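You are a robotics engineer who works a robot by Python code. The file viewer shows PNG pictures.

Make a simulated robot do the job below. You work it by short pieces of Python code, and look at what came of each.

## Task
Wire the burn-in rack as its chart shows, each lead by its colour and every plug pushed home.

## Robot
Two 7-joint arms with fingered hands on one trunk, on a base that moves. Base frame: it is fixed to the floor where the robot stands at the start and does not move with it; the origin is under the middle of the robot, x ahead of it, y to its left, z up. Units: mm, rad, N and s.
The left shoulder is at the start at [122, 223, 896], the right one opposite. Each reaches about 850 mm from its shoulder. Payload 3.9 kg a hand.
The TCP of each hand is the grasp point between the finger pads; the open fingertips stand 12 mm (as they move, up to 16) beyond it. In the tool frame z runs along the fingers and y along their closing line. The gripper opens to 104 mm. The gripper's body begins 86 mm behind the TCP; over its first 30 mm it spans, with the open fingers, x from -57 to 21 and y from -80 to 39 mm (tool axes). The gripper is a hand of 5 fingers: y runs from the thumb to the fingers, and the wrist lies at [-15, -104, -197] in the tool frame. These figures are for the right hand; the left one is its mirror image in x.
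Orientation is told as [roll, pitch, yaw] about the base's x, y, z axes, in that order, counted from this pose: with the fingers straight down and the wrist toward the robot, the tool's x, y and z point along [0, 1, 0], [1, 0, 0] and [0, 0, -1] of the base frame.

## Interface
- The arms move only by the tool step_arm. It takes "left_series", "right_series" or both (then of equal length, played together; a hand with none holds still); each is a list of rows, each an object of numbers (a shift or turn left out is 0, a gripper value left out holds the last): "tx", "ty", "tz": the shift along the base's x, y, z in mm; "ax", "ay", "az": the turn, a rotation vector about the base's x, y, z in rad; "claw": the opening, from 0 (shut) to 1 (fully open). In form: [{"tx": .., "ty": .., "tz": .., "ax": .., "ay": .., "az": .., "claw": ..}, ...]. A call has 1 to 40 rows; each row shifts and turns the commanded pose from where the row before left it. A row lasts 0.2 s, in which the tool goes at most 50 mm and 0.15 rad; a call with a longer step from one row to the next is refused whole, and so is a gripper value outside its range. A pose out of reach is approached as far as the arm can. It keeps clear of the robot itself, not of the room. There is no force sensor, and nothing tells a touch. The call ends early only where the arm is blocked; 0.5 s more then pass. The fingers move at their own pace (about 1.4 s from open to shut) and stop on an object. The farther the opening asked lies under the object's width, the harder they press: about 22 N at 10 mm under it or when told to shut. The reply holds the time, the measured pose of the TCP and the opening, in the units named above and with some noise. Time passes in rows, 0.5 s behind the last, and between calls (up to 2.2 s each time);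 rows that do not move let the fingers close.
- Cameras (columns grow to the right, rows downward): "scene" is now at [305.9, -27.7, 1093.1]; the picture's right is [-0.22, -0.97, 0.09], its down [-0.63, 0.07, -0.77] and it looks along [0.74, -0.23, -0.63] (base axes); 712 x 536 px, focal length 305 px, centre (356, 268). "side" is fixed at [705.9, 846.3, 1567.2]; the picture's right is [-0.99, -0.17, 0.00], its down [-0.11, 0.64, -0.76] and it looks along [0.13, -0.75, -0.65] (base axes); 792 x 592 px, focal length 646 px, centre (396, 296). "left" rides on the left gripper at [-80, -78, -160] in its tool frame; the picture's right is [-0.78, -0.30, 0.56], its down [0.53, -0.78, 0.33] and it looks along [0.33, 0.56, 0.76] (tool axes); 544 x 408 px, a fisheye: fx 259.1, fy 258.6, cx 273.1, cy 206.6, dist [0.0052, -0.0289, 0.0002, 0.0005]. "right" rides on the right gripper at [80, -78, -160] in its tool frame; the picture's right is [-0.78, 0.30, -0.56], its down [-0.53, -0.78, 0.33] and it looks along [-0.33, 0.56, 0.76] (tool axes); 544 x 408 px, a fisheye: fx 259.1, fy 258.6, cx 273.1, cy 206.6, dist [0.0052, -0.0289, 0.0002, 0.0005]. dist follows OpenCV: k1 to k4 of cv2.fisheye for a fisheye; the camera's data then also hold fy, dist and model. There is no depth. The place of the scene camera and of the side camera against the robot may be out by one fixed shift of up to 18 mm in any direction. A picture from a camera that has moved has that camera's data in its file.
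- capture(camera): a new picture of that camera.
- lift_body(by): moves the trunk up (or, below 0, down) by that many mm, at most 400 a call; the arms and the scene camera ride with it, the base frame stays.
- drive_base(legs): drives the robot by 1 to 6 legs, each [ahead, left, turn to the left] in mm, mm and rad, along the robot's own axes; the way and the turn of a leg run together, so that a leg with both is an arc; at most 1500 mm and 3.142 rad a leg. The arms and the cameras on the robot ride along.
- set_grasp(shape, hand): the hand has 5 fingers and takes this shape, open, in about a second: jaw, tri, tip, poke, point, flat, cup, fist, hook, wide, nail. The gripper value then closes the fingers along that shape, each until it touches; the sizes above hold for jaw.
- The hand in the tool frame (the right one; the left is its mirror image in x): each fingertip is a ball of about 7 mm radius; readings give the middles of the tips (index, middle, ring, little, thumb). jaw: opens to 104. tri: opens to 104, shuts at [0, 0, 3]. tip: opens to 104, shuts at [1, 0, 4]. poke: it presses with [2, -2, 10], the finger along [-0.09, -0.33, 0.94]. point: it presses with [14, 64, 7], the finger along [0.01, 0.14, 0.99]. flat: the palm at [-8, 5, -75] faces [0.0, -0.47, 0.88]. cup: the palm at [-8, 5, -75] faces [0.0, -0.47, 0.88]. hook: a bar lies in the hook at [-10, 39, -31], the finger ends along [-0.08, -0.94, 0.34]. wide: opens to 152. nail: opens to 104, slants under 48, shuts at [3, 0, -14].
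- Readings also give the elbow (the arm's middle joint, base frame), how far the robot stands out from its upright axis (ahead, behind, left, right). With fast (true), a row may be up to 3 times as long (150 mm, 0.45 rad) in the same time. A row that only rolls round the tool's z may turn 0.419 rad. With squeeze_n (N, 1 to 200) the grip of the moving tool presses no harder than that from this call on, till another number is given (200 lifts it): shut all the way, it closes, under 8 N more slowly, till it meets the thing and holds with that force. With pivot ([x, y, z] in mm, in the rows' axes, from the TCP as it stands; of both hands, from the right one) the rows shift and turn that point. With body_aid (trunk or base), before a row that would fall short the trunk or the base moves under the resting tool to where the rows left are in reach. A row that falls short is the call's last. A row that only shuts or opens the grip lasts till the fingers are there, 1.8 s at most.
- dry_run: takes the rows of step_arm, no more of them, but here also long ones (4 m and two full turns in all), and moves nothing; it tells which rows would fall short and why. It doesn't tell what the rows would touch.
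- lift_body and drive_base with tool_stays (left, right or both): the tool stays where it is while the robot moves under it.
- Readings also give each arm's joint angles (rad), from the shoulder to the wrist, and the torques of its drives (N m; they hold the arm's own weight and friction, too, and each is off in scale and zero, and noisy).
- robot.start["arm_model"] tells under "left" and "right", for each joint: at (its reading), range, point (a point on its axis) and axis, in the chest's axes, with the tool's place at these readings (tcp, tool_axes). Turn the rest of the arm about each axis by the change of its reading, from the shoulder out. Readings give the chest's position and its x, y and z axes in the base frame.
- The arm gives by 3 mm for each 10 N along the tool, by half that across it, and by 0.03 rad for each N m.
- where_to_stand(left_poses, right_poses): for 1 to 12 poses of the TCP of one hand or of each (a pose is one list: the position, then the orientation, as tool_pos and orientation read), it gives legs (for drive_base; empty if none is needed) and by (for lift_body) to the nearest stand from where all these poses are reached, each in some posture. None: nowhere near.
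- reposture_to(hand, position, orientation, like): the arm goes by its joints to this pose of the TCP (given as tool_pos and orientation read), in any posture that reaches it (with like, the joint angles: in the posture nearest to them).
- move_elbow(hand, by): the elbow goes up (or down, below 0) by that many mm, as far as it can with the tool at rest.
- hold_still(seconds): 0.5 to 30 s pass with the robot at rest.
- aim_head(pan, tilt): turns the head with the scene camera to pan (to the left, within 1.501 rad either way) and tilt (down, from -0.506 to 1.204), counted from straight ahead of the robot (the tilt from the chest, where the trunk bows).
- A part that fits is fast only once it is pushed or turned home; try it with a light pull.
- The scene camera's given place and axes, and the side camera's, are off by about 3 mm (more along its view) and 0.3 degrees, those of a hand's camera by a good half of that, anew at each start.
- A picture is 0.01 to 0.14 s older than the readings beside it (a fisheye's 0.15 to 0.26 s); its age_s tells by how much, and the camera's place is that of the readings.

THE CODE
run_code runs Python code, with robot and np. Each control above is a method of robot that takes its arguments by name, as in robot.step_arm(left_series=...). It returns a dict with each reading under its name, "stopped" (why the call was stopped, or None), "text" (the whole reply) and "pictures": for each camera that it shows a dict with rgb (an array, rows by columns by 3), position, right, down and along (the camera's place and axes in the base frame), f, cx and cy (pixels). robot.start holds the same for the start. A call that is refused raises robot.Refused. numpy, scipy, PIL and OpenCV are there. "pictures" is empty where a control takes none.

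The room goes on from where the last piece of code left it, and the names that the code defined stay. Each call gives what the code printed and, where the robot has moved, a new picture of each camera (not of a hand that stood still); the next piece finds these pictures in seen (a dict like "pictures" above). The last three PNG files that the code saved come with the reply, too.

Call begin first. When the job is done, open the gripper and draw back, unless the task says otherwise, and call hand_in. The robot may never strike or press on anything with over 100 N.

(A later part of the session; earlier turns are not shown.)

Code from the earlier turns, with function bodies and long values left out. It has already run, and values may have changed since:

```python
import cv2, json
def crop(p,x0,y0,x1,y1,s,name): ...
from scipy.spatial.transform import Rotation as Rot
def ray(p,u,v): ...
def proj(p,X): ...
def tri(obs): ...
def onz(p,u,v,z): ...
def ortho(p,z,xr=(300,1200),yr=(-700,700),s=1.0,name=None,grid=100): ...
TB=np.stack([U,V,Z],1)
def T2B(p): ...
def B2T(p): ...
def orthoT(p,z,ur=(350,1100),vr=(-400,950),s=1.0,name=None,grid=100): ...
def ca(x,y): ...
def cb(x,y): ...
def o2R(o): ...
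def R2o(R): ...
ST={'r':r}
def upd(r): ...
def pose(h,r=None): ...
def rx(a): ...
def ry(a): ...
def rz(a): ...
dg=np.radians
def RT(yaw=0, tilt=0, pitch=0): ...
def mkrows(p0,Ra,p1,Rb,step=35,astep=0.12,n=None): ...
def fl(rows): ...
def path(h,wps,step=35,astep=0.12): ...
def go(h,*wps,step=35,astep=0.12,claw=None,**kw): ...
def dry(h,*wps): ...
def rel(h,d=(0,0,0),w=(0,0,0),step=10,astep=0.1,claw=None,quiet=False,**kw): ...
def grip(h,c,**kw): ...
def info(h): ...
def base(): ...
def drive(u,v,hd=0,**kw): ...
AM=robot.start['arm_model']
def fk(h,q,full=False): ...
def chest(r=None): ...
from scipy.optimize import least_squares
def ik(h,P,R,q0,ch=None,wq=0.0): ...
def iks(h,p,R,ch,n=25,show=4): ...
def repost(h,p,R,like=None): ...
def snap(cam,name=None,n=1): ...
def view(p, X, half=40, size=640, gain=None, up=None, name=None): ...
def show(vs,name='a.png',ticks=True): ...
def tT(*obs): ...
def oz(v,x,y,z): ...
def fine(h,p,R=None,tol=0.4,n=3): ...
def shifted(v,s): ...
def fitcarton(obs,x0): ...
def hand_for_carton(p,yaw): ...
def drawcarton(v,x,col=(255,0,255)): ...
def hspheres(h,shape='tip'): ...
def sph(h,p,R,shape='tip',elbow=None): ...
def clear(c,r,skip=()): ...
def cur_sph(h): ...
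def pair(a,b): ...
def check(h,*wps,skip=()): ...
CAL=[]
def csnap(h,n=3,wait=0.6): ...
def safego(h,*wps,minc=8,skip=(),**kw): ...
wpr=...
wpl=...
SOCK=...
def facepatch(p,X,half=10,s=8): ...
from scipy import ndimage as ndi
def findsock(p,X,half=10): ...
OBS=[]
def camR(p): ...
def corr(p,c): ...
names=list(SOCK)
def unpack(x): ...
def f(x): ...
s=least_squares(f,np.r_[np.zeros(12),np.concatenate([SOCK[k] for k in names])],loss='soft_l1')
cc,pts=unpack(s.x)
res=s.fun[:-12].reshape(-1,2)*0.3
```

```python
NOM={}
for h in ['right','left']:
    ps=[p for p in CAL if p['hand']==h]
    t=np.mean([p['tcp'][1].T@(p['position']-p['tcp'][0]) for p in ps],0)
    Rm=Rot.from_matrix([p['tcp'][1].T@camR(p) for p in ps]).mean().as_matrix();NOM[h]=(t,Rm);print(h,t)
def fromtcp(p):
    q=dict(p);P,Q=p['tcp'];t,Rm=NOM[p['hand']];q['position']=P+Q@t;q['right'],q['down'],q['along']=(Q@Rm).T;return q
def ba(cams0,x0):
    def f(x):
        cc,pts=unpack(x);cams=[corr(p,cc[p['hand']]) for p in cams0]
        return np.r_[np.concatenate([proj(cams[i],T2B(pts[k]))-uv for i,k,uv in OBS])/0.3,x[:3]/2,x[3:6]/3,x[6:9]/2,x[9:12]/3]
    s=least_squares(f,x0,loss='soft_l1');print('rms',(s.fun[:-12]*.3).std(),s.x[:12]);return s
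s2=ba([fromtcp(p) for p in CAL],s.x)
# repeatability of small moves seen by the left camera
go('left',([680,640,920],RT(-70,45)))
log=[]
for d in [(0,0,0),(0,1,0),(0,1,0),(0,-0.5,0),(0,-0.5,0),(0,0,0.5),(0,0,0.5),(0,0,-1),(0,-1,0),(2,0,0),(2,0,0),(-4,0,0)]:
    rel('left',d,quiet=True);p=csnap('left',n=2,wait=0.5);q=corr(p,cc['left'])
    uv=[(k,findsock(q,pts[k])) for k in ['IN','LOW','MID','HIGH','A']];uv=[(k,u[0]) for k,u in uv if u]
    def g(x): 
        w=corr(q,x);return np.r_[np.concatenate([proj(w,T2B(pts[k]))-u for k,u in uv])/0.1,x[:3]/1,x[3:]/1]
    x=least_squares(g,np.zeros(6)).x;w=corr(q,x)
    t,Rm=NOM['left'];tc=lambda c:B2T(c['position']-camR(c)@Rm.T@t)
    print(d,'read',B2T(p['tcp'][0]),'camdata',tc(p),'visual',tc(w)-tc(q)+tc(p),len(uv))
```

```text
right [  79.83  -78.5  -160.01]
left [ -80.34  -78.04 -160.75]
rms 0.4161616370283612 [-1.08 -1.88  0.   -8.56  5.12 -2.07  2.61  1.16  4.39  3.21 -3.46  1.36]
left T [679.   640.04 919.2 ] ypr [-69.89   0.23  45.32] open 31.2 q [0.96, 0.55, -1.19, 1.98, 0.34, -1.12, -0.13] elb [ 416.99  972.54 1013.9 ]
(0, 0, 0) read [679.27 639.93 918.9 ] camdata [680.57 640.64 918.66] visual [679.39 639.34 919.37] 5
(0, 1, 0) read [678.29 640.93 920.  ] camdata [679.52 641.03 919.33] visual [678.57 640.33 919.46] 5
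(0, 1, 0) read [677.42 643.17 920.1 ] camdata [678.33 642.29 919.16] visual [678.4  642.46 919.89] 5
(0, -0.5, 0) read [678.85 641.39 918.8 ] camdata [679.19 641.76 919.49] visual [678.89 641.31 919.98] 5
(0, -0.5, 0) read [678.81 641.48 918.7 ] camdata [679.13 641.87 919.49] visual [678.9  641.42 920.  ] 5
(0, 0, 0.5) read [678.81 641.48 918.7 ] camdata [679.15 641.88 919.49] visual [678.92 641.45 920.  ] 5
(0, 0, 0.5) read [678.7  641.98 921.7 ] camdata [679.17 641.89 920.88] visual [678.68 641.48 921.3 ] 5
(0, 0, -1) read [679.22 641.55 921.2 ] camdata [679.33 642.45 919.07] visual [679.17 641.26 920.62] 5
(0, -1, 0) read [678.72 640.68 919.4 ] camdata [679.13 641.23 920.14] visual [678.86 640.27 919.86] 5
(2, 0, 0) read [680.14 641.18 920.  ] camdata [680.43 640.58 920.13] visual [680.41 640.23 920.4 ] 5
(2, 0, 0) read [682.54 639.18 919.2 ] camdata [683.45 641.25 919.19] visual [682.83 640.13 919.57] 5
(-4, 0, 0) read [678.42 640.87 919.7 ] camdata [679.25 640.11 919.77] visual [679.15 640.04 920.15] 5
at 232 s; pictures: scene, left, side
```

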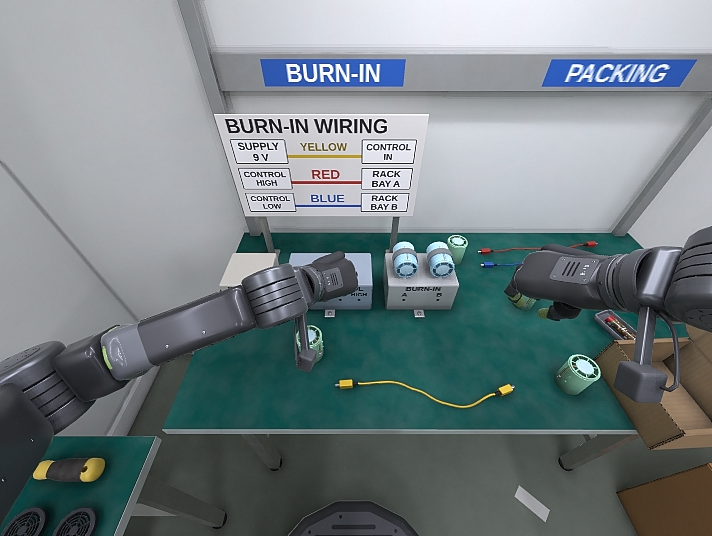

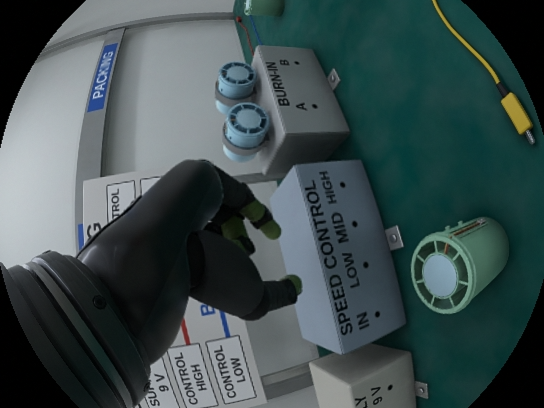

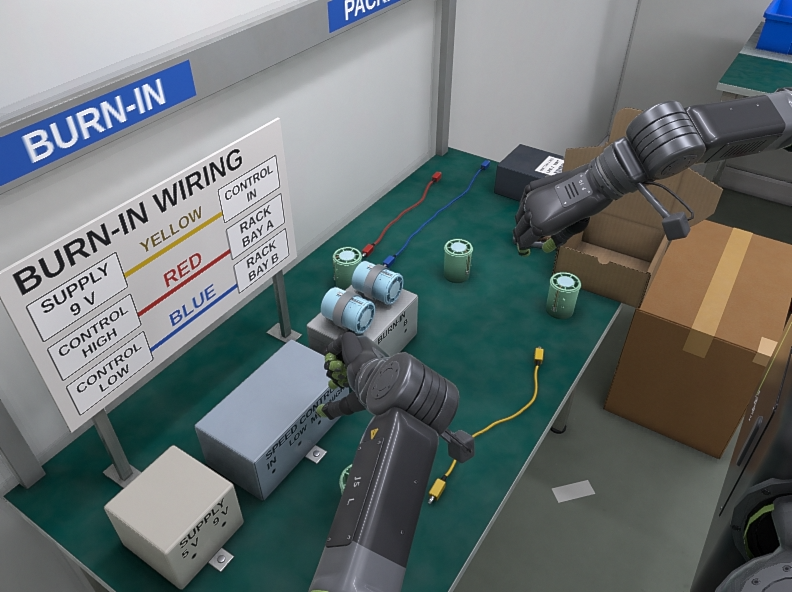

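```python
np.set_printoptions(precision=1,suppress=True,linewidth=160)
CC={h:(cc[h]+s2.x[:6] if h=='right' else cc[h]+s2.x[6:12])/2 for h in cc}
CC=cc
SK={k:np.array(v) for k,v in pts.items()}
def hs(h,n=3,wait=0.5):
    p=csnap(h,n,wait);return corr(p,CC[h])
def colmask(im,c):
    f=im.astype(float);r,g,b=f[...,0],f[...,1],f[...,2]
    if c=='y': return (r>70)&(r>g*1.04)&(g>r*0.55)&(b<0.55*g)
    if c=='r': return (r>50)&(r>g*1.7)&(r>b*1.7)
    if c=='b': return (b>55)&(b>r*1.9)&(b>g*1.35)
PL,PW,PH=25.,13.5,12.
def boxpts(L=PL,W=PW,H=PH): return np.array([[x,y,z] for x in(-L/2,L/2) for y in(-W/2,W/2) for z in(-H/2,H/2)])
EDG=[(0,1),(2,3),(4,5),(6,7),(0,2),(1,3),(4,6),(5,7),(0,4),(1,5),(2,6),(3,7)]
def plugR(x): return Rot.from_euler('ZYX',x[3:6],degrees=True).as_matrix()
def drawplug(v,x,col=(255,0,255),dims=None):
    im=v['rgb'];Rm=plugR(x);c=np.array(x[:3]);f=lambda q:proj(v,T2B(np.asarray(q)@Rm.T+c))
    uv=f(boxpts(*dims) if dims else boxpts());P=lambda a:(int(round(a[0]*8)),int(round(a[1]*8)))
    for a,b in EDG: cv2.line(im,P(uv[a]),P(uv[b]),col,1,cv2.LINE_AA,3)
    t=np.linspace(0,2*np.pi,25)
    for xx in (PL/2,PL/2+9.5):
        uv=f(np.stack([np.full_like(t,xx),2.75*np.cos(t),2.75*np.sin(t)],1))
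        for i in range(24): cv2.line(im,P(uv[i]),P(uv[i+1]),col,1,cv2.LINE_AA,3)
def lying(p,X,c,yaw0,half=35):
    # fit a plug lying on the table by its outline
    v=view(p,[X[0],X[1],786.5],half,gain=1.0);m=colmask(v['rgb'],c)
    k=int(6.5/(2*half/640));m=cv2.morphologyEx(m.astype(np.uint8),cv2.MORPH_OPEN,cv2.getStructuringElement(cv2.MORPH_ELLIPSE,(k,k)))
    lab,n=ndi.label(m);i=1+np.argmax([(lab==j).sum() for j in range(1,n+1)]);m=(lab==i).astype(np.uint8)
    cn=max(cv2.findContours(m,cv2.RETR_EXTERNAL,cv2.CHAIN_APPROX_NONE)[0],key=len);cn=cv2.convexHull(cn)[:,0].astype(float)
    an=np.linspace(0,2*np.pi,72,endpoint=False);dirs=np.stack([np.cos(an),np.sin(an)],1);sup=(cn@dirs.T).max(0)
    def f(y):
        x=[y[0],y[1],786.5,y[2],0,0];uv=proj(v,T2B(boxpts(PL-4,PW-4,PH-4)@plugR(x).T+x[:3]));return (uv@dirs.T).max(0)+y[3]-sup
    c0=oz(v,*cn.mean(0),786.5);s=least_squares(f,[c0[0],c0[1],yaw0,15],loss='soft_l1',f_scale=3)
    x=np.array([s.x[0],s.x[1],786.5,s.x[2],0,0]);w=view(p,x[:3],half);drawplug(w,x);return x,w
p=hs('left');x,w=lying(p,[530,605],'y',90);print(x)
def grasp_pose(h,x,tilt=35,back=1.0,z=793.8):
    yaw=x[3]-90 if h=='left' else x[3]+90
    R=RT(yaw,tilt if h=='left' else -tilt);d=np.array([np.cos(dg(x[3])),np.sin(dg(x[3])),0])
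    c=np.array([0.,-0.3,3.6]);pos=np.array(x[:3])-back*d-B2T(R@c);pos[2]=z
    return pos,R
g,Rg=grasp_pose('left',x);print(g)
wp=[([600,640,960],RT(-40,30)),(g+[0,0,120],Rg),(g+[0,0,45],Rg)]
check('left',*wp,(g,Rg),skip=['table']);show([w],'a.png')
```

```text
[530.6 608.1 786.5  91.6   0.    0. ]
[530.9 605.1 793.8]
 -> [600. 640. 960.] clear (76.2, 'f1', 8) other 176 ikerr 0.000 mg 0.19 elb [436.6 909.  998.7]
 -> [530.9 605.1 913.8] clear (77.4, 'f1', 7) other 71 ikerr 0.000 mg 0.05 elb [ 506.6  774.2 1190.7]
 -> [530.9 605.1 838.8] clear (49.3, 'f1', 7) other 81 ikerr 0.000 mg 0.08 elb [ 502.6  761.9 1145.1]
 -> [530.9 605.1 793.8] clear (37.5, 'f1', 0) other 110 ikerr 0.000 mg 0.17 elb [ 496.6  754.  1117. ]
at 233 s; pictures: scene, side, a.png
```

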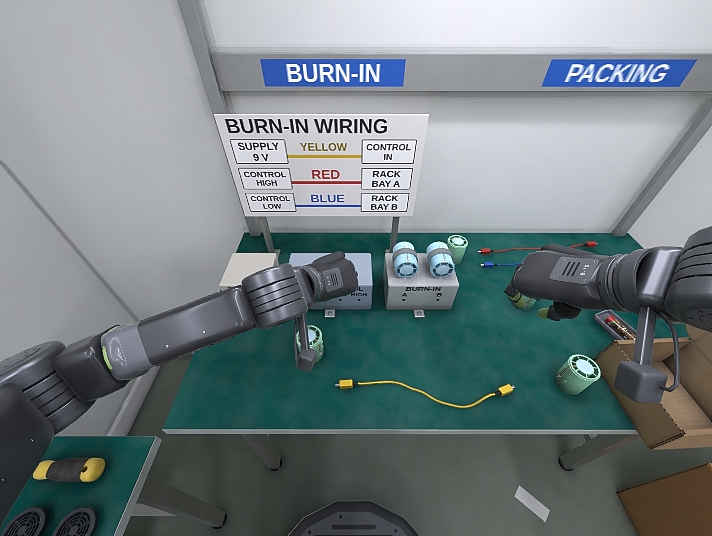

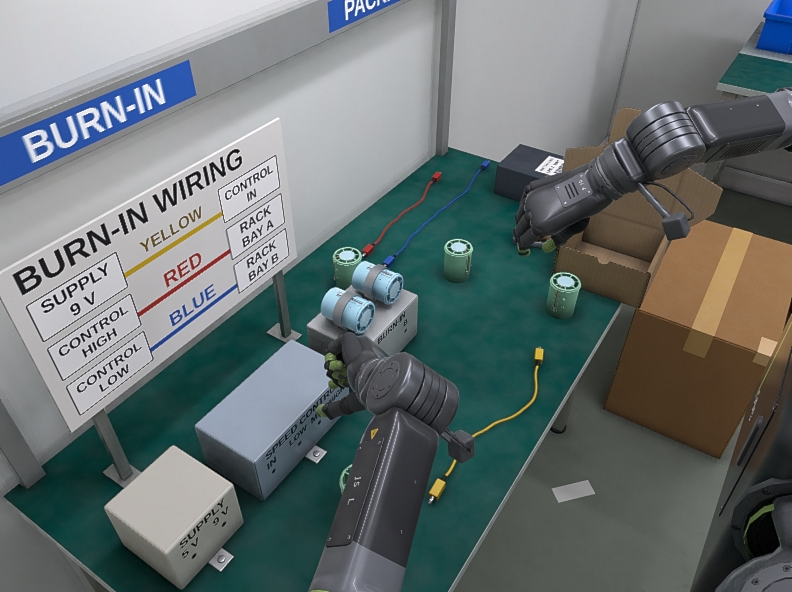

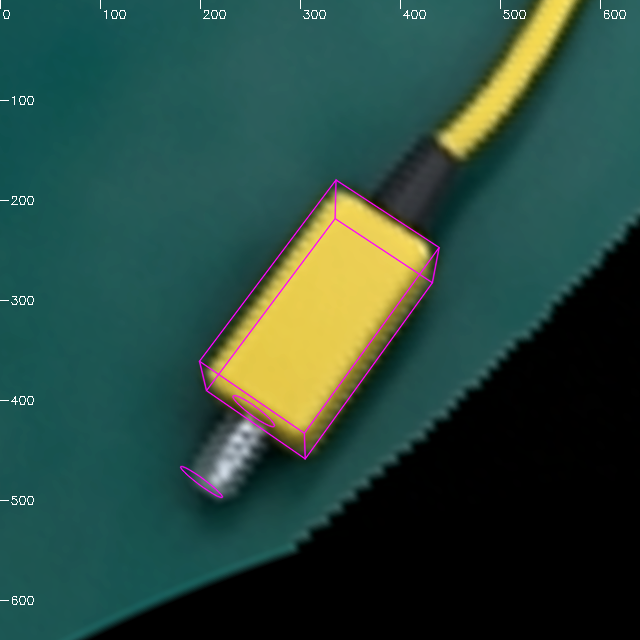

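```python
SEED=np.array([1.1,0.6,-1.35,1.8,0.5,-1.1,0.3])
def chest_at(u,v,hd,z=1185):
    C=TB@rz(dg(hd))@ry(0.034);return T2B([u,v,z])+TB@rz(dg(hd))@np.array([-19,0,0.]),C
def evalbase(u,v,hd,h,p,R,z=1185):
    rg=np.array(AM[h]['range']);q,e,pts=ik(h,T2B(p),R,SEED,chest_at(u,v,hd,z))
    print((u,v,hd),h,'err %.3f mg %.2f'%(e,np.min(np.minimum(q-rg[:,0],rg[:,1]-q))),[round(a,2) for a in q.tolist()],'elb',B2T(pts[3]))
for b in [(160,590,0),(60,590,0),(60,450,0),(80,400,20),(100,350,30),(130,450,15)]:
    evalbase(*b,'left',g,Rg)
for b in [(160,590,0),(200,600,0),(130,450,15)]:
    evalbase(*b,'left',[695,815,826],RT(-90,35));evalbase(*b,'right',[750,750,920],RT(70,-65))
```

```text
(160, 590, 0) left err 0.000 mg 0.05 [1.25, -0.04, -1.95, 1.65, 0.66, -1.96, 1.62] elb [ 483.1  782.1 1064.3]
(60, 590, 0) left err 0.000 mg 0.14 [0.95, -0.01, -1.45, 1.34, 0.11, -1.87, 1.03] elb [340.5 790.1 986.6]
(60, 450, 0) left err 0.000 mg 0.19 [0.9, 0.4, -1.38, 1.69, 0.1, -1.81, 0.97] elb [317.5 782.  985.4]
(80, 400, 20) left err 0.000 mg 0.39 [0.95, 0.19, -1.46, 1.55, 0.08, -1.62, 0.81] elb [251.2 745.2 987.6]
(100, 350, 30) left err 0.000 mg 0.51 [0.96, 0.16, -1.48, 1.54, 0.08, -1.5, 0.71] elb [215.3 714.1 989.9]
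(130, 450, 15) left err 0.000 mg 0.17 [0.87, 0.21, -1.49, 1.73, 0.01, -1.84, 0.9] elb [311.7 780.5 967. ]
(160, 590, 0) left err 0.000 mg 0.91 [0.75, 0.91, -0.94, 1.6, 1.51, -0.72, -1.44] elb [ 328.8 1062.1 1029. ]
(160, 590, 0) right err 0.000 mg 0.30 [1.22, -0.1, -1.62, 1.26, -0.04, -1.03, 0.21] elb [ 478.9  420.2 1061.6]
(200, 600, 0) left err 0.000 mg 0.74 [0.82, 1.03, -1.15, 1.77, 1.46, -0.57, -1.28] elb [ 355.7 1095.5 1059.1]
(200, 600, 0) right err 0.000 mg 0.36 [1.19, -0.04, -1.63, 1.44, -0.07, -1.16, 0.23] elb [ 517.9  411.9 1052.9]
(130, 450, 15) left err 0.001 mg 0.80 [0.99, 0.49, -0.79, 0.84, 1.67, -1.13, -2.1] elb [ 296.2  871.8 1024.6]
(130, 450, 15) right err 0.000 mg 0.08 [1.28, -0.32, -1.63, 0.68, 0.04, -0.92, 0.28] elb [ 452.6  432.9 1085.2]
at 233 s; pictures: none, as the robot has not moved
```

```python
go('left',([600,720,980],RT(-40,30)))
go('right',([520,330,1080],RT(50,-25)))
drive(70,430,15);info('left');info('right')
wp=[(g+[0,0,130],Rg),(g+[0,0,45],Rg)]
check('left',*wp,(g,Rg),skip=['table']);print(dry('left',*wp,(g,Rg)))
```

```text
left T [598.7 719.5 981.6] ypr [-39.9  -0.1  30.4] open 31.2 q [0.96, 0.59, -0.96, 2.29, 0.47, -1.75, 0.3] elb [ 408.8  986.5 1026. ]
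right T [ 520.5  329.4 1078.7] ypr [ 49.8  -0.1 -24.8] open 21.6 q [1.7, 1.45, -1.3, 2.47, 1.38, -1.2, 0.08] elb [ 238.2   47.4 1193.1]
base T [ 68.9 430.1] hdg 15.1 chest [  51.   424.7 1184.8] [-299.0, 93.0] [475.0, 369.0, 468.0, 614.0]
left T [458.3 667.8 981.9] ypr [-24.5   0.1  30.3] open 31.2 q [0.96, 0.59, -0.95, 2.28, 0.48, -1.75, 0.3] elb [ 205.4  877.1 1023.6]
right T [ 486.   270.3 1079.5] ypr [ 65.2  -0.1 -24.8] open 21.6 q [1.7, 1.45, -1.3, 2.47, 1.38, -1.2, 0.08] elb [ 291.2  -77.5 1194.1]
 -> [530.9 605.1 923.8] clear (85.0, 'f1', 7) other 118 ikerr 0.000 mg 0.06 elb [ 285.1  753.  1006.7]
 -> [530.9 605.1 838.8] clear (49.3, 'f1', 7) other 124 ikerr 0.000 mg 0.12 elb [261.3 751.1 975.4]
 -> [530.9 605.1 793.8] clear (37.5, 'f1', 0) other 159 ikerr 0.000 mg 0.28 elb [250.7 746.  961.9]
every row is in reach
left fingertips at the last pose, as now bent (base frame): [[750.0, 336.0, 789.0], [717.0, 327.0, 836.0], [718.0, 336.0, 852.0], [719.0, 341.0, 863.0], [707.0, 354.0, 790.0]]
at 238 s; pictures: scene, right, left, side
```

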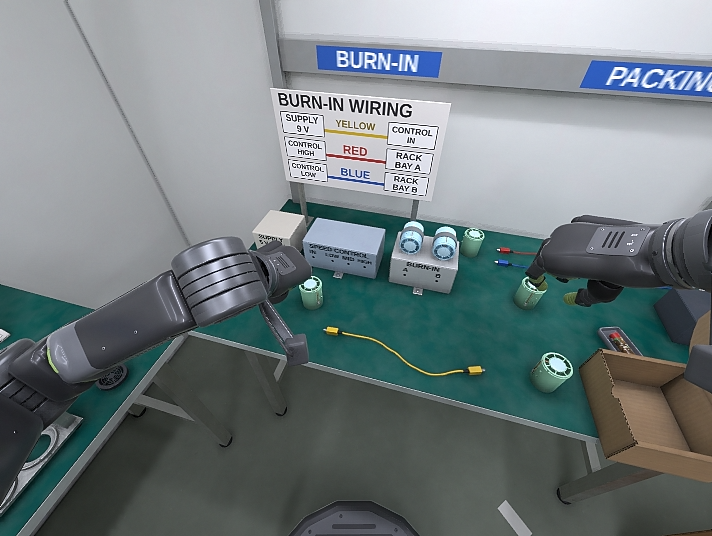

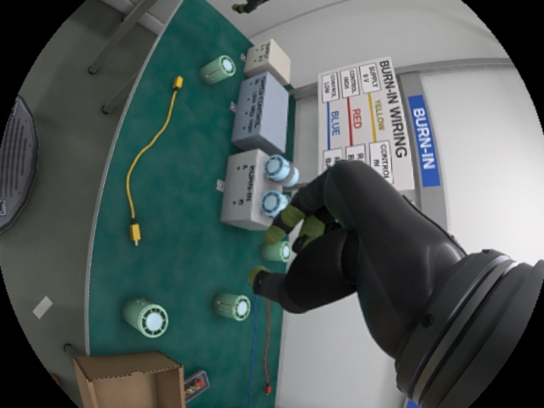

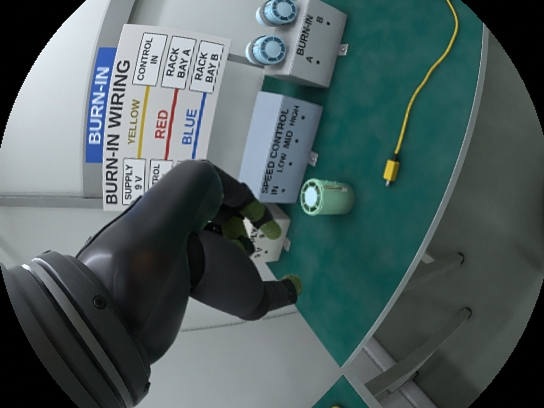

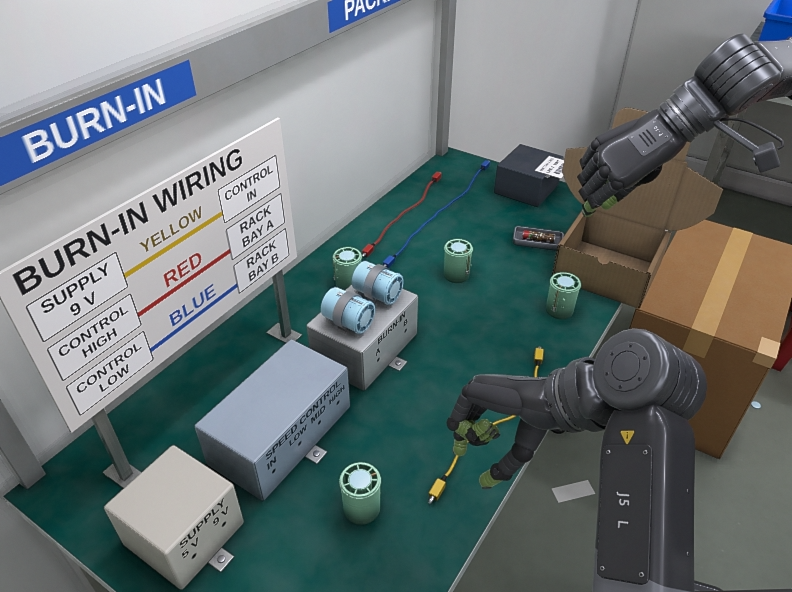

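```python
go('left',(g+[0,10,110],RT(-10,33)),(g+[0,0,45],Rg),step=25)
p=hs('left');x,w=lying(p,x,'y',x[3]);print(x);show([w],'a.png')
g,Rg=grasp_pose('left',x);print(g,ST['r']['left_fingertips'])
```

```text
left T [531.8 605.1 836.8] ypr [ 1.8  0.2 35. ] open 31.2 q [0.87, 0.16, -1.24, 1.63, -0.03, -1.78, 0.65] elb [260.5 748.3 968.9]
[528.3 609.8 786.5 102.2   0.    0. ]
[529.3 606.8 793.8] [[-1.5, 23.8, 3.8], [9.1, -3.8, -47.7], [24.7, -7.1, -54.7], [35.6, -8.7, -61.8], [-0.6, -23.9, 2.5]]
at 241 s; pictures: scene, left, side, a.png
```

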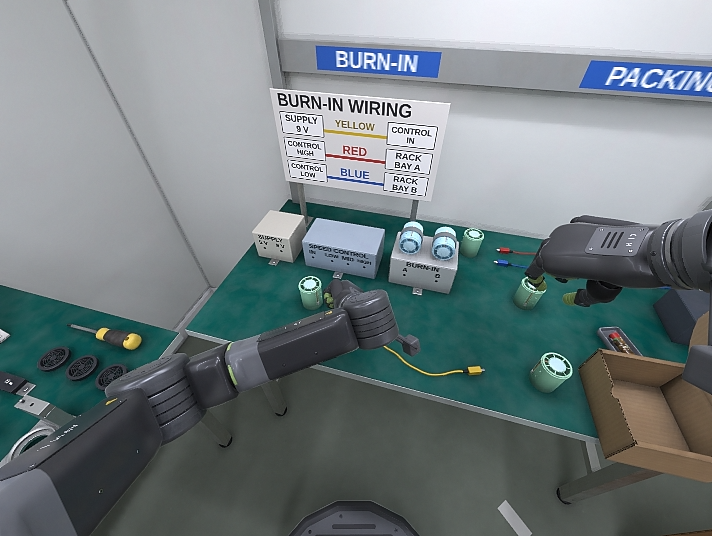

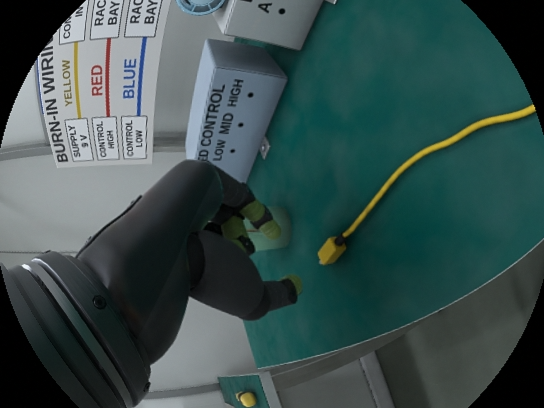

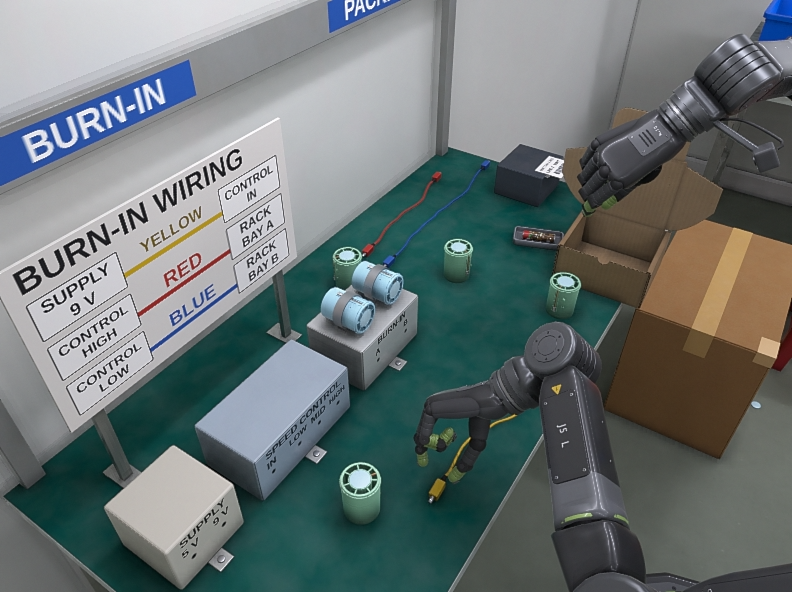

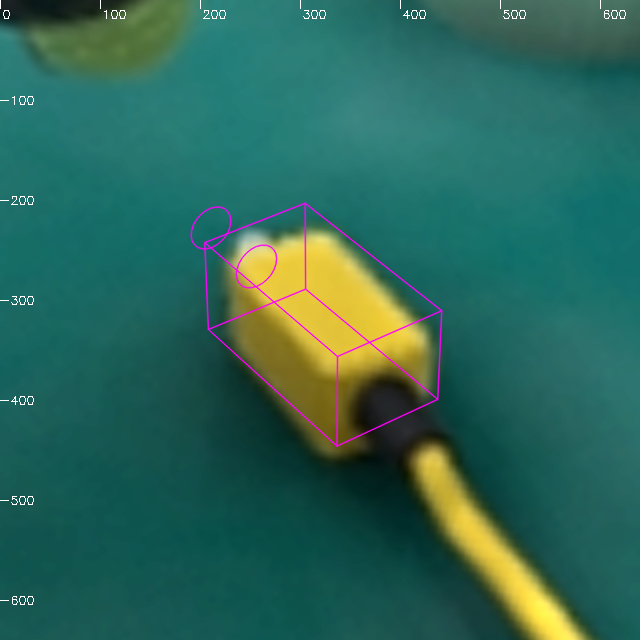

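```python
c4=np.array([oz(w,*q,792.5) for q in [(226,256),(324,228),(434,340),(330,374)]]);print(c4,c4.mean(0))
print(oz(w,330,462,780.5),oz(w,232,340,780.5))
pr=hs('right');x2=[530.6,608.1,786.5,91.6,0,0]
w2=view(pr,x2[:3],35);drawplug(w2,x2);w3=view(p,x2[:3],35);drawplug(w3,x2);show([w2,w3],'a.png')
```

```text
[[520.4 617.2 792.5]
 [532.3 617.9 792.5]
 [534.6 594.7 792.5]
 [522.6 593.7 792.5]] [527.5 605.9 792.5]
[522.7 594.  780.5] [520.9 617.6 780.5]
at 242 s; pictures: scene, side, a.png
```

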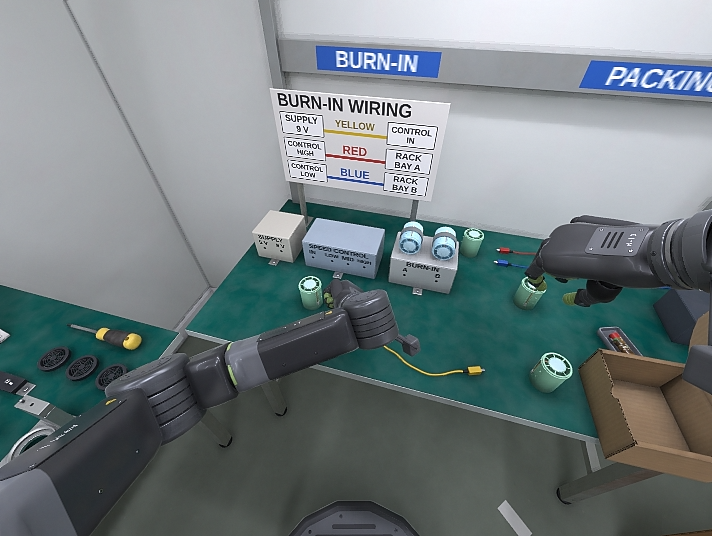

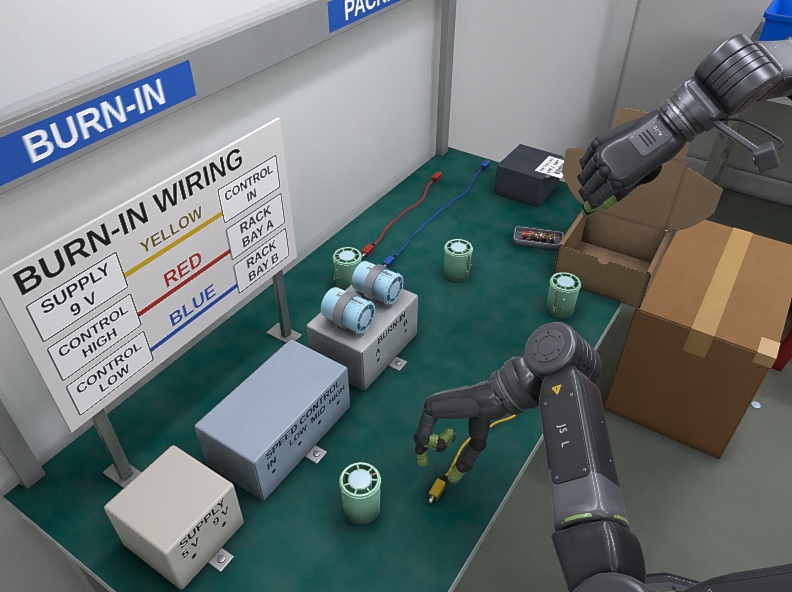

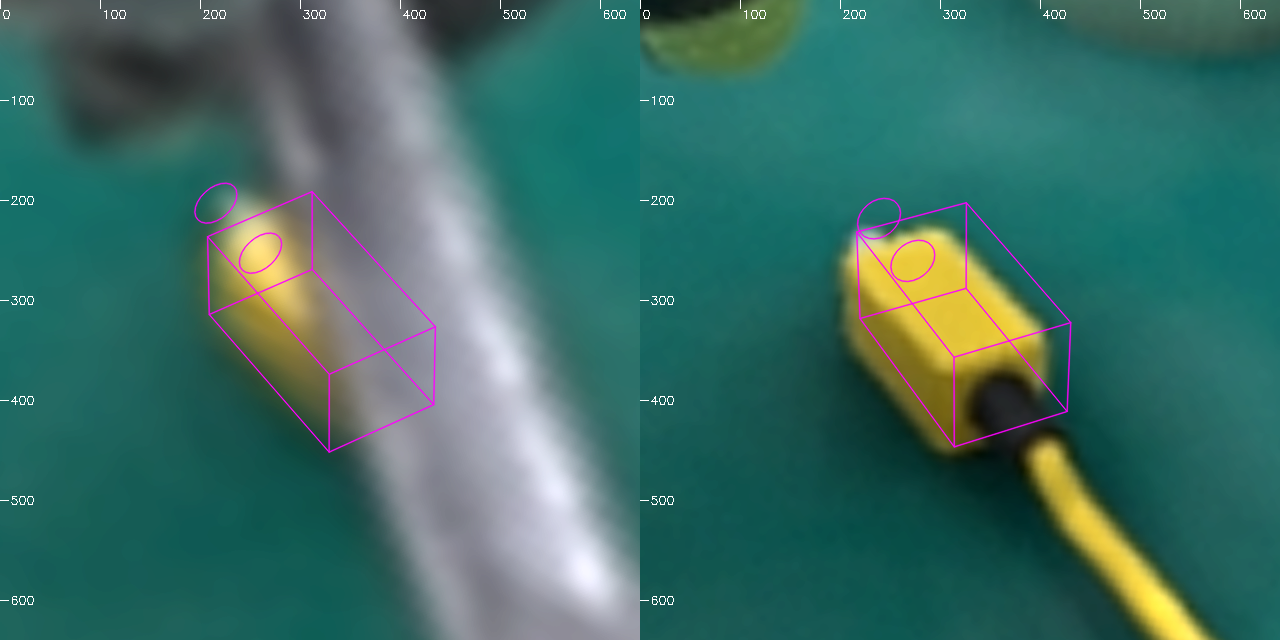

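```python
PL,PW,PH=24.5,12.5,12.
def boxpts(L=None,W=None,H=None):
    L=L or PL;W=W or PW;H=H or PH
    return np.array([[x,y,z] for x in(-L/2,L/2) for y in(-W/2,W/2) for z in(-H/2,H/2)])
x=np.array([528.5,607.5,786,94,0,0]);g,Rg=grasp_pose('left',x);print(g)
go('left',(g+[0,0,7],Rg),step=10)
def touchdown(h,steps=6,dz=-1.5,thr=0.5):
    t0=None
    for i in range(steps):
        r=rel(h,(0,0,dz),quiet=True);t=np.array(r[h+'_joint torques']);ft=r[h+'_fingertips']
        print(B2T(r[h+'_tool_pos']),t.round(2).tolist(),ft[0],ft[4])
        F=force(h,t,t0) if t0 is not None else None
        if t0 is None: t0=t
        else:
            print('    F',F)
            if F[2]>2.0: return True
    return False
def jac(h):
    c,C=chest();q=np.array(ST['r'][h+'_joint angles']);J=[]
    for i in range(7):
        d=np.zeros(7);d[i]=1e-4;J.append(TB.T@C@(fk(h,q+d)[0]-fk(h,q-d)[0])/2e-4/1000)
    return np.array(J)
WT=1/np.array([0.5,0.5,0.3,0.3,0.08,0.05,0.05])
def force(h,t,t0):
    J=jac(h);return np.linalg.lstsq(J*WT[:,None],-(np.array(t)-t0)*WT,rcond=None)[0]
touchdown('left',steps=6)
p=hs('left');w=view(p,x[:3],35);show([w],'a.png')
```

```text
[529.  604.5 793.8]
left T [528.6 605.  800.5] ypr [ 3.7 -0.1 34.9] open 31.2 q [0.81, 0.14, -1.27, 1.55, -0.08, -1.72, 0.71] elb [246.6 739.7 957. ]
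[529.  604.6 799.8] [11.56, -2.26, 5.25, 5.31, -0.81, 0.12, 0.04] [-1.5, 23.8, 3.8] [-0.6, -23.9, 2.5]
[529.7 604.3 798.1] [11.46, -2.61, 5.37, 5.21, -0.88, 0.11, 0.03] [-1.5, 23.8, 3.8] [-0.6, -23.9, 2.5]
    F [-0.1 -0.1 -0.2]
[529.8 605.  797.3] [12.21, -2.64, 5.67, 5.16, -0.72, 0.11, -0.05] [-1.5, 23.8, 3.8] [-0.6, -23.9, 2.5]
    F [ 0.2  0.1 -0.3]
[527.9 602.9 795.5] [11.38, -1.67, 5.29, 5.65, -0.9, 0.08, 0.05] [-1.5, 23.8, 3.8] [-0.6, -23.9, 2.5]
    F [ 0.1 -0.2 -0.4]
[528.5 603.5 794. ] [11.64, -2.55, 5.27, 5.12, -0.87, 0.11, 0.02] [-1.5, 23.8, 3.8] [-0.6, -23.9, 2.5]
    F [-0.1 -0.2 -0.1]
[529.  604.  792.5] [11.48, -2.45, 5.41, 5.25, -0.84, 0.11, 0.0] [-1.5, 23.8, 3.8] [-0.6, -23.9, 2.5]
    F [ 0.  -0.1 -0.2]
at 247 s; pictures: scene, left, side, a.png
```

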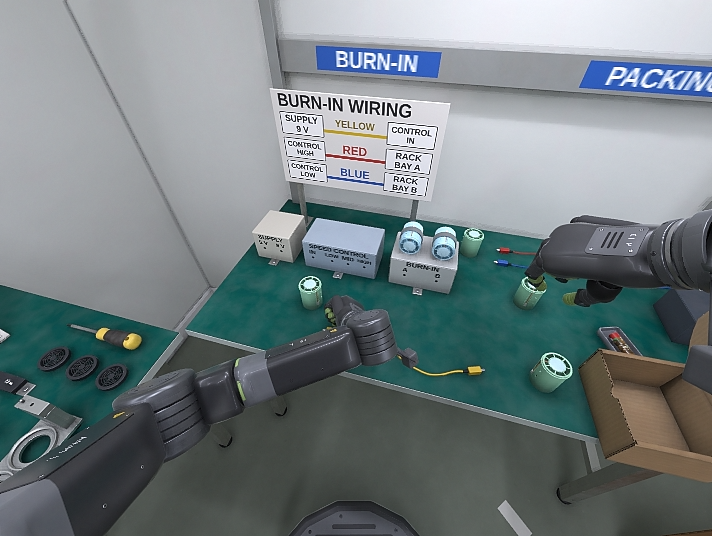

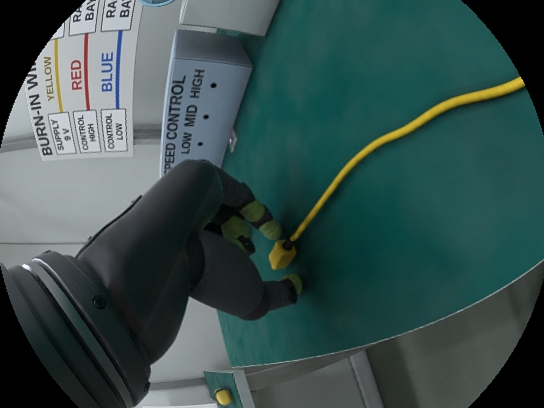

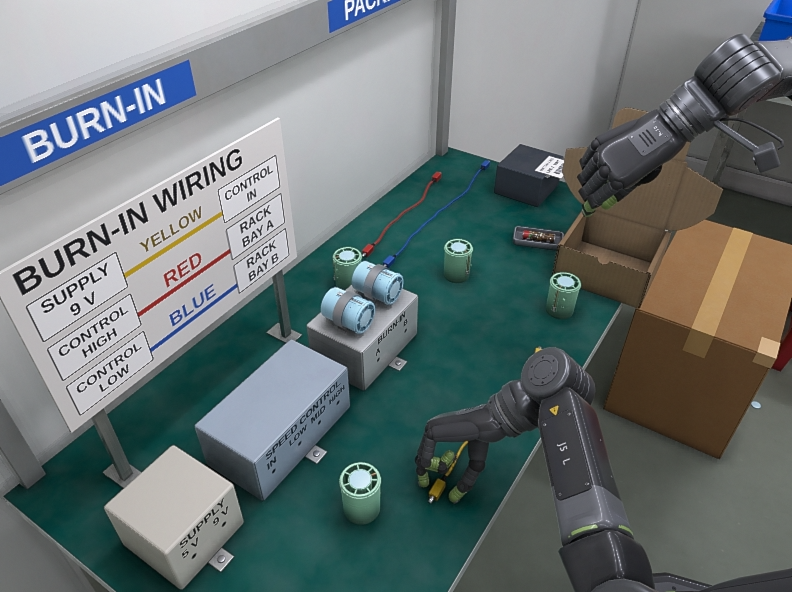

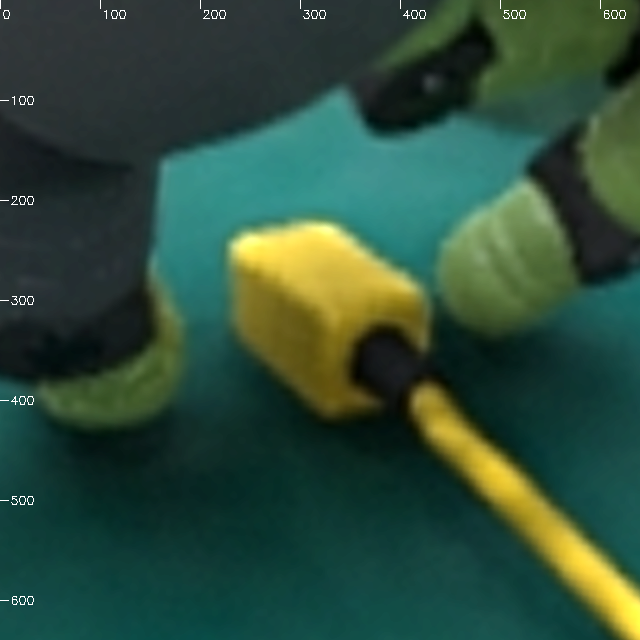

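```python
t0=np.array(ST['r']['left_joint torques'])
for i in range(4):
    r=rel('left',(0,0,-1),quiet=True);F=force('left',r['left_joint torques'],t0);print(B2T(r['left_tool_pos']),F,r['left_fingertips'][0],r['left_fingertips'][4])
    if F[2]>1.0: break
```

```text
[529.1 604.  792.4] [-1.2 -0.7  1.4] [-1.5, 23.8, 3.8] [-0.6, -23.9, 2.5]
at 247 s; pictures: scene, side
```

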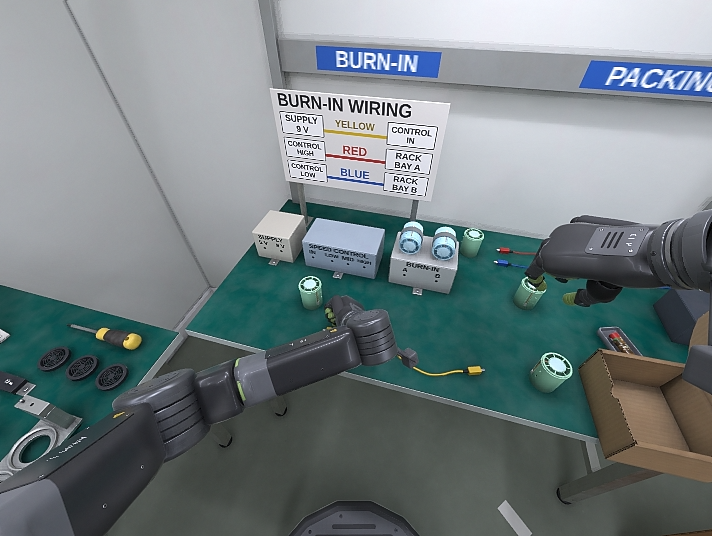

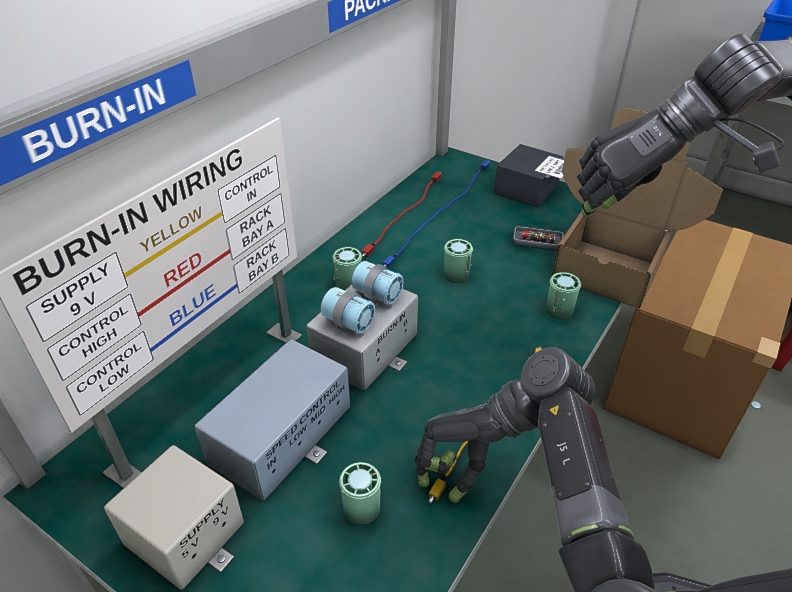

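```python
rel('left',(0,0,1.2),quiet=True)
def pinch(h):
    r=upd(robot.step_arm(**{h+'_series':[{'claw':c} for c in [0.22,0.16,0.1,0.0,0.0]]}));print(r[h+'_opening'],r[h+'_fingertips'][0],r[h+'_fingertips'][4])
pinch('left')
p=hs('left');w=view(p,x[:3],30)
rel('left',(0,0,25),step=7);print(ST['r']['left_opening'],ST['r']['left_fingertips'])
p=hs('left');w2=view(p,x[:3]+[0,0,25],30);show([w,w2],'a.png')
```

```text
13.8 [-0.6, 10.8, 3.1] [-0.4, -10.8, 1.5]
left T [529.4 604.4 818.2] ypr [ 3.6 -0.1 34.7] open 13.7 q [0.83, 0.14, -1.25, 1.59, -0.07, -1.76, 0.69] elb [248.9 741.1 959.5]
13.7 [[-0.6, 10.8, 3.1], [7.9, -2.1, -59.0], [25.3, -3.7, -66.3], [36.6, -5.3, -70.6], [-0.4, -10.8, 1.5]]
at 252 s; pictures: scene, left, side, a.png
```

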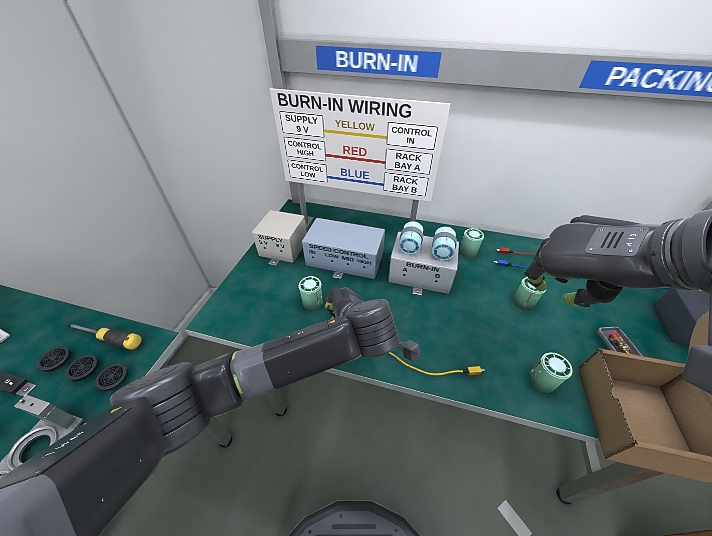

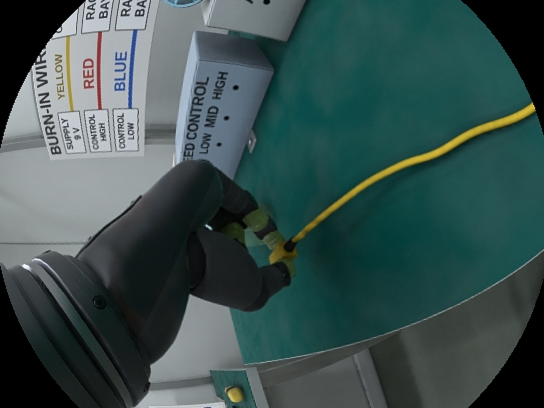

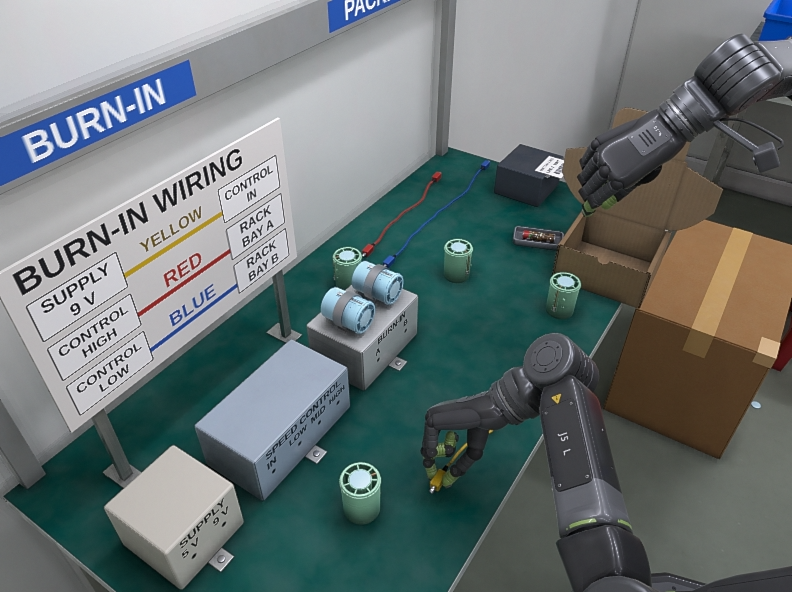

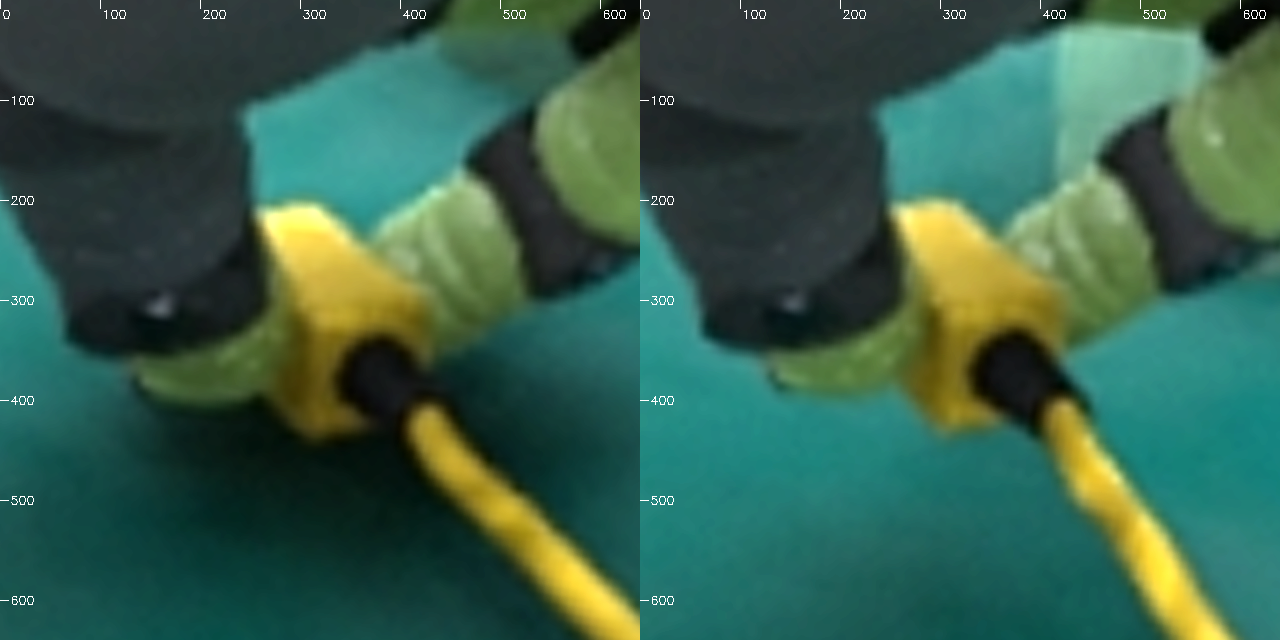

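```python
wp=[([520,740,825],RT(-15,35)),([530,830,830],RT(-50,35)),([580,850,835],RT(-80,35))]
check('left',*wp,skip=['table']);print(dry('left',*wp))
go('left',*wp,step=15,astep=0.08)
```

```text
-> [520. 740. 825.] clear (9.2, 'f1', 11) other 183 ikerr 0.000 mg 0.32 elb [173.2 878.2 996.7]
 -> [530. 830. 830.] clear (21.9, 'f1', 11) other 350 ikerr 0.000 mg 0.65 elb [ 114.7  951.5 1084.3]
 -> [580. 850. 835.] clear (77.1, 'f1', 11) other 502 ikerr 0.000 mg 0.94 elb [ 164.1  920.7 1055.5]
every row is in reach
left fingertips at the last pose, as now bent (base frame): [[868.0, 537.0, 832.0], [844.0, 556.0, 888.0], [854.0, 556.0, 903.0], [861.0, 556.0, 914.0], [874.0, 559.0, 833.0]]
left T [579.4 851.1 834.6] ypr [-80.   -0.2  34.9] open 14.0 q [1.11, 0.84, -1.31, 1.17, 2.09, -0.78, -1.97] elb [ 169.6  929.2 1077.6]
at 257 s; pictures: scene, left, side
```

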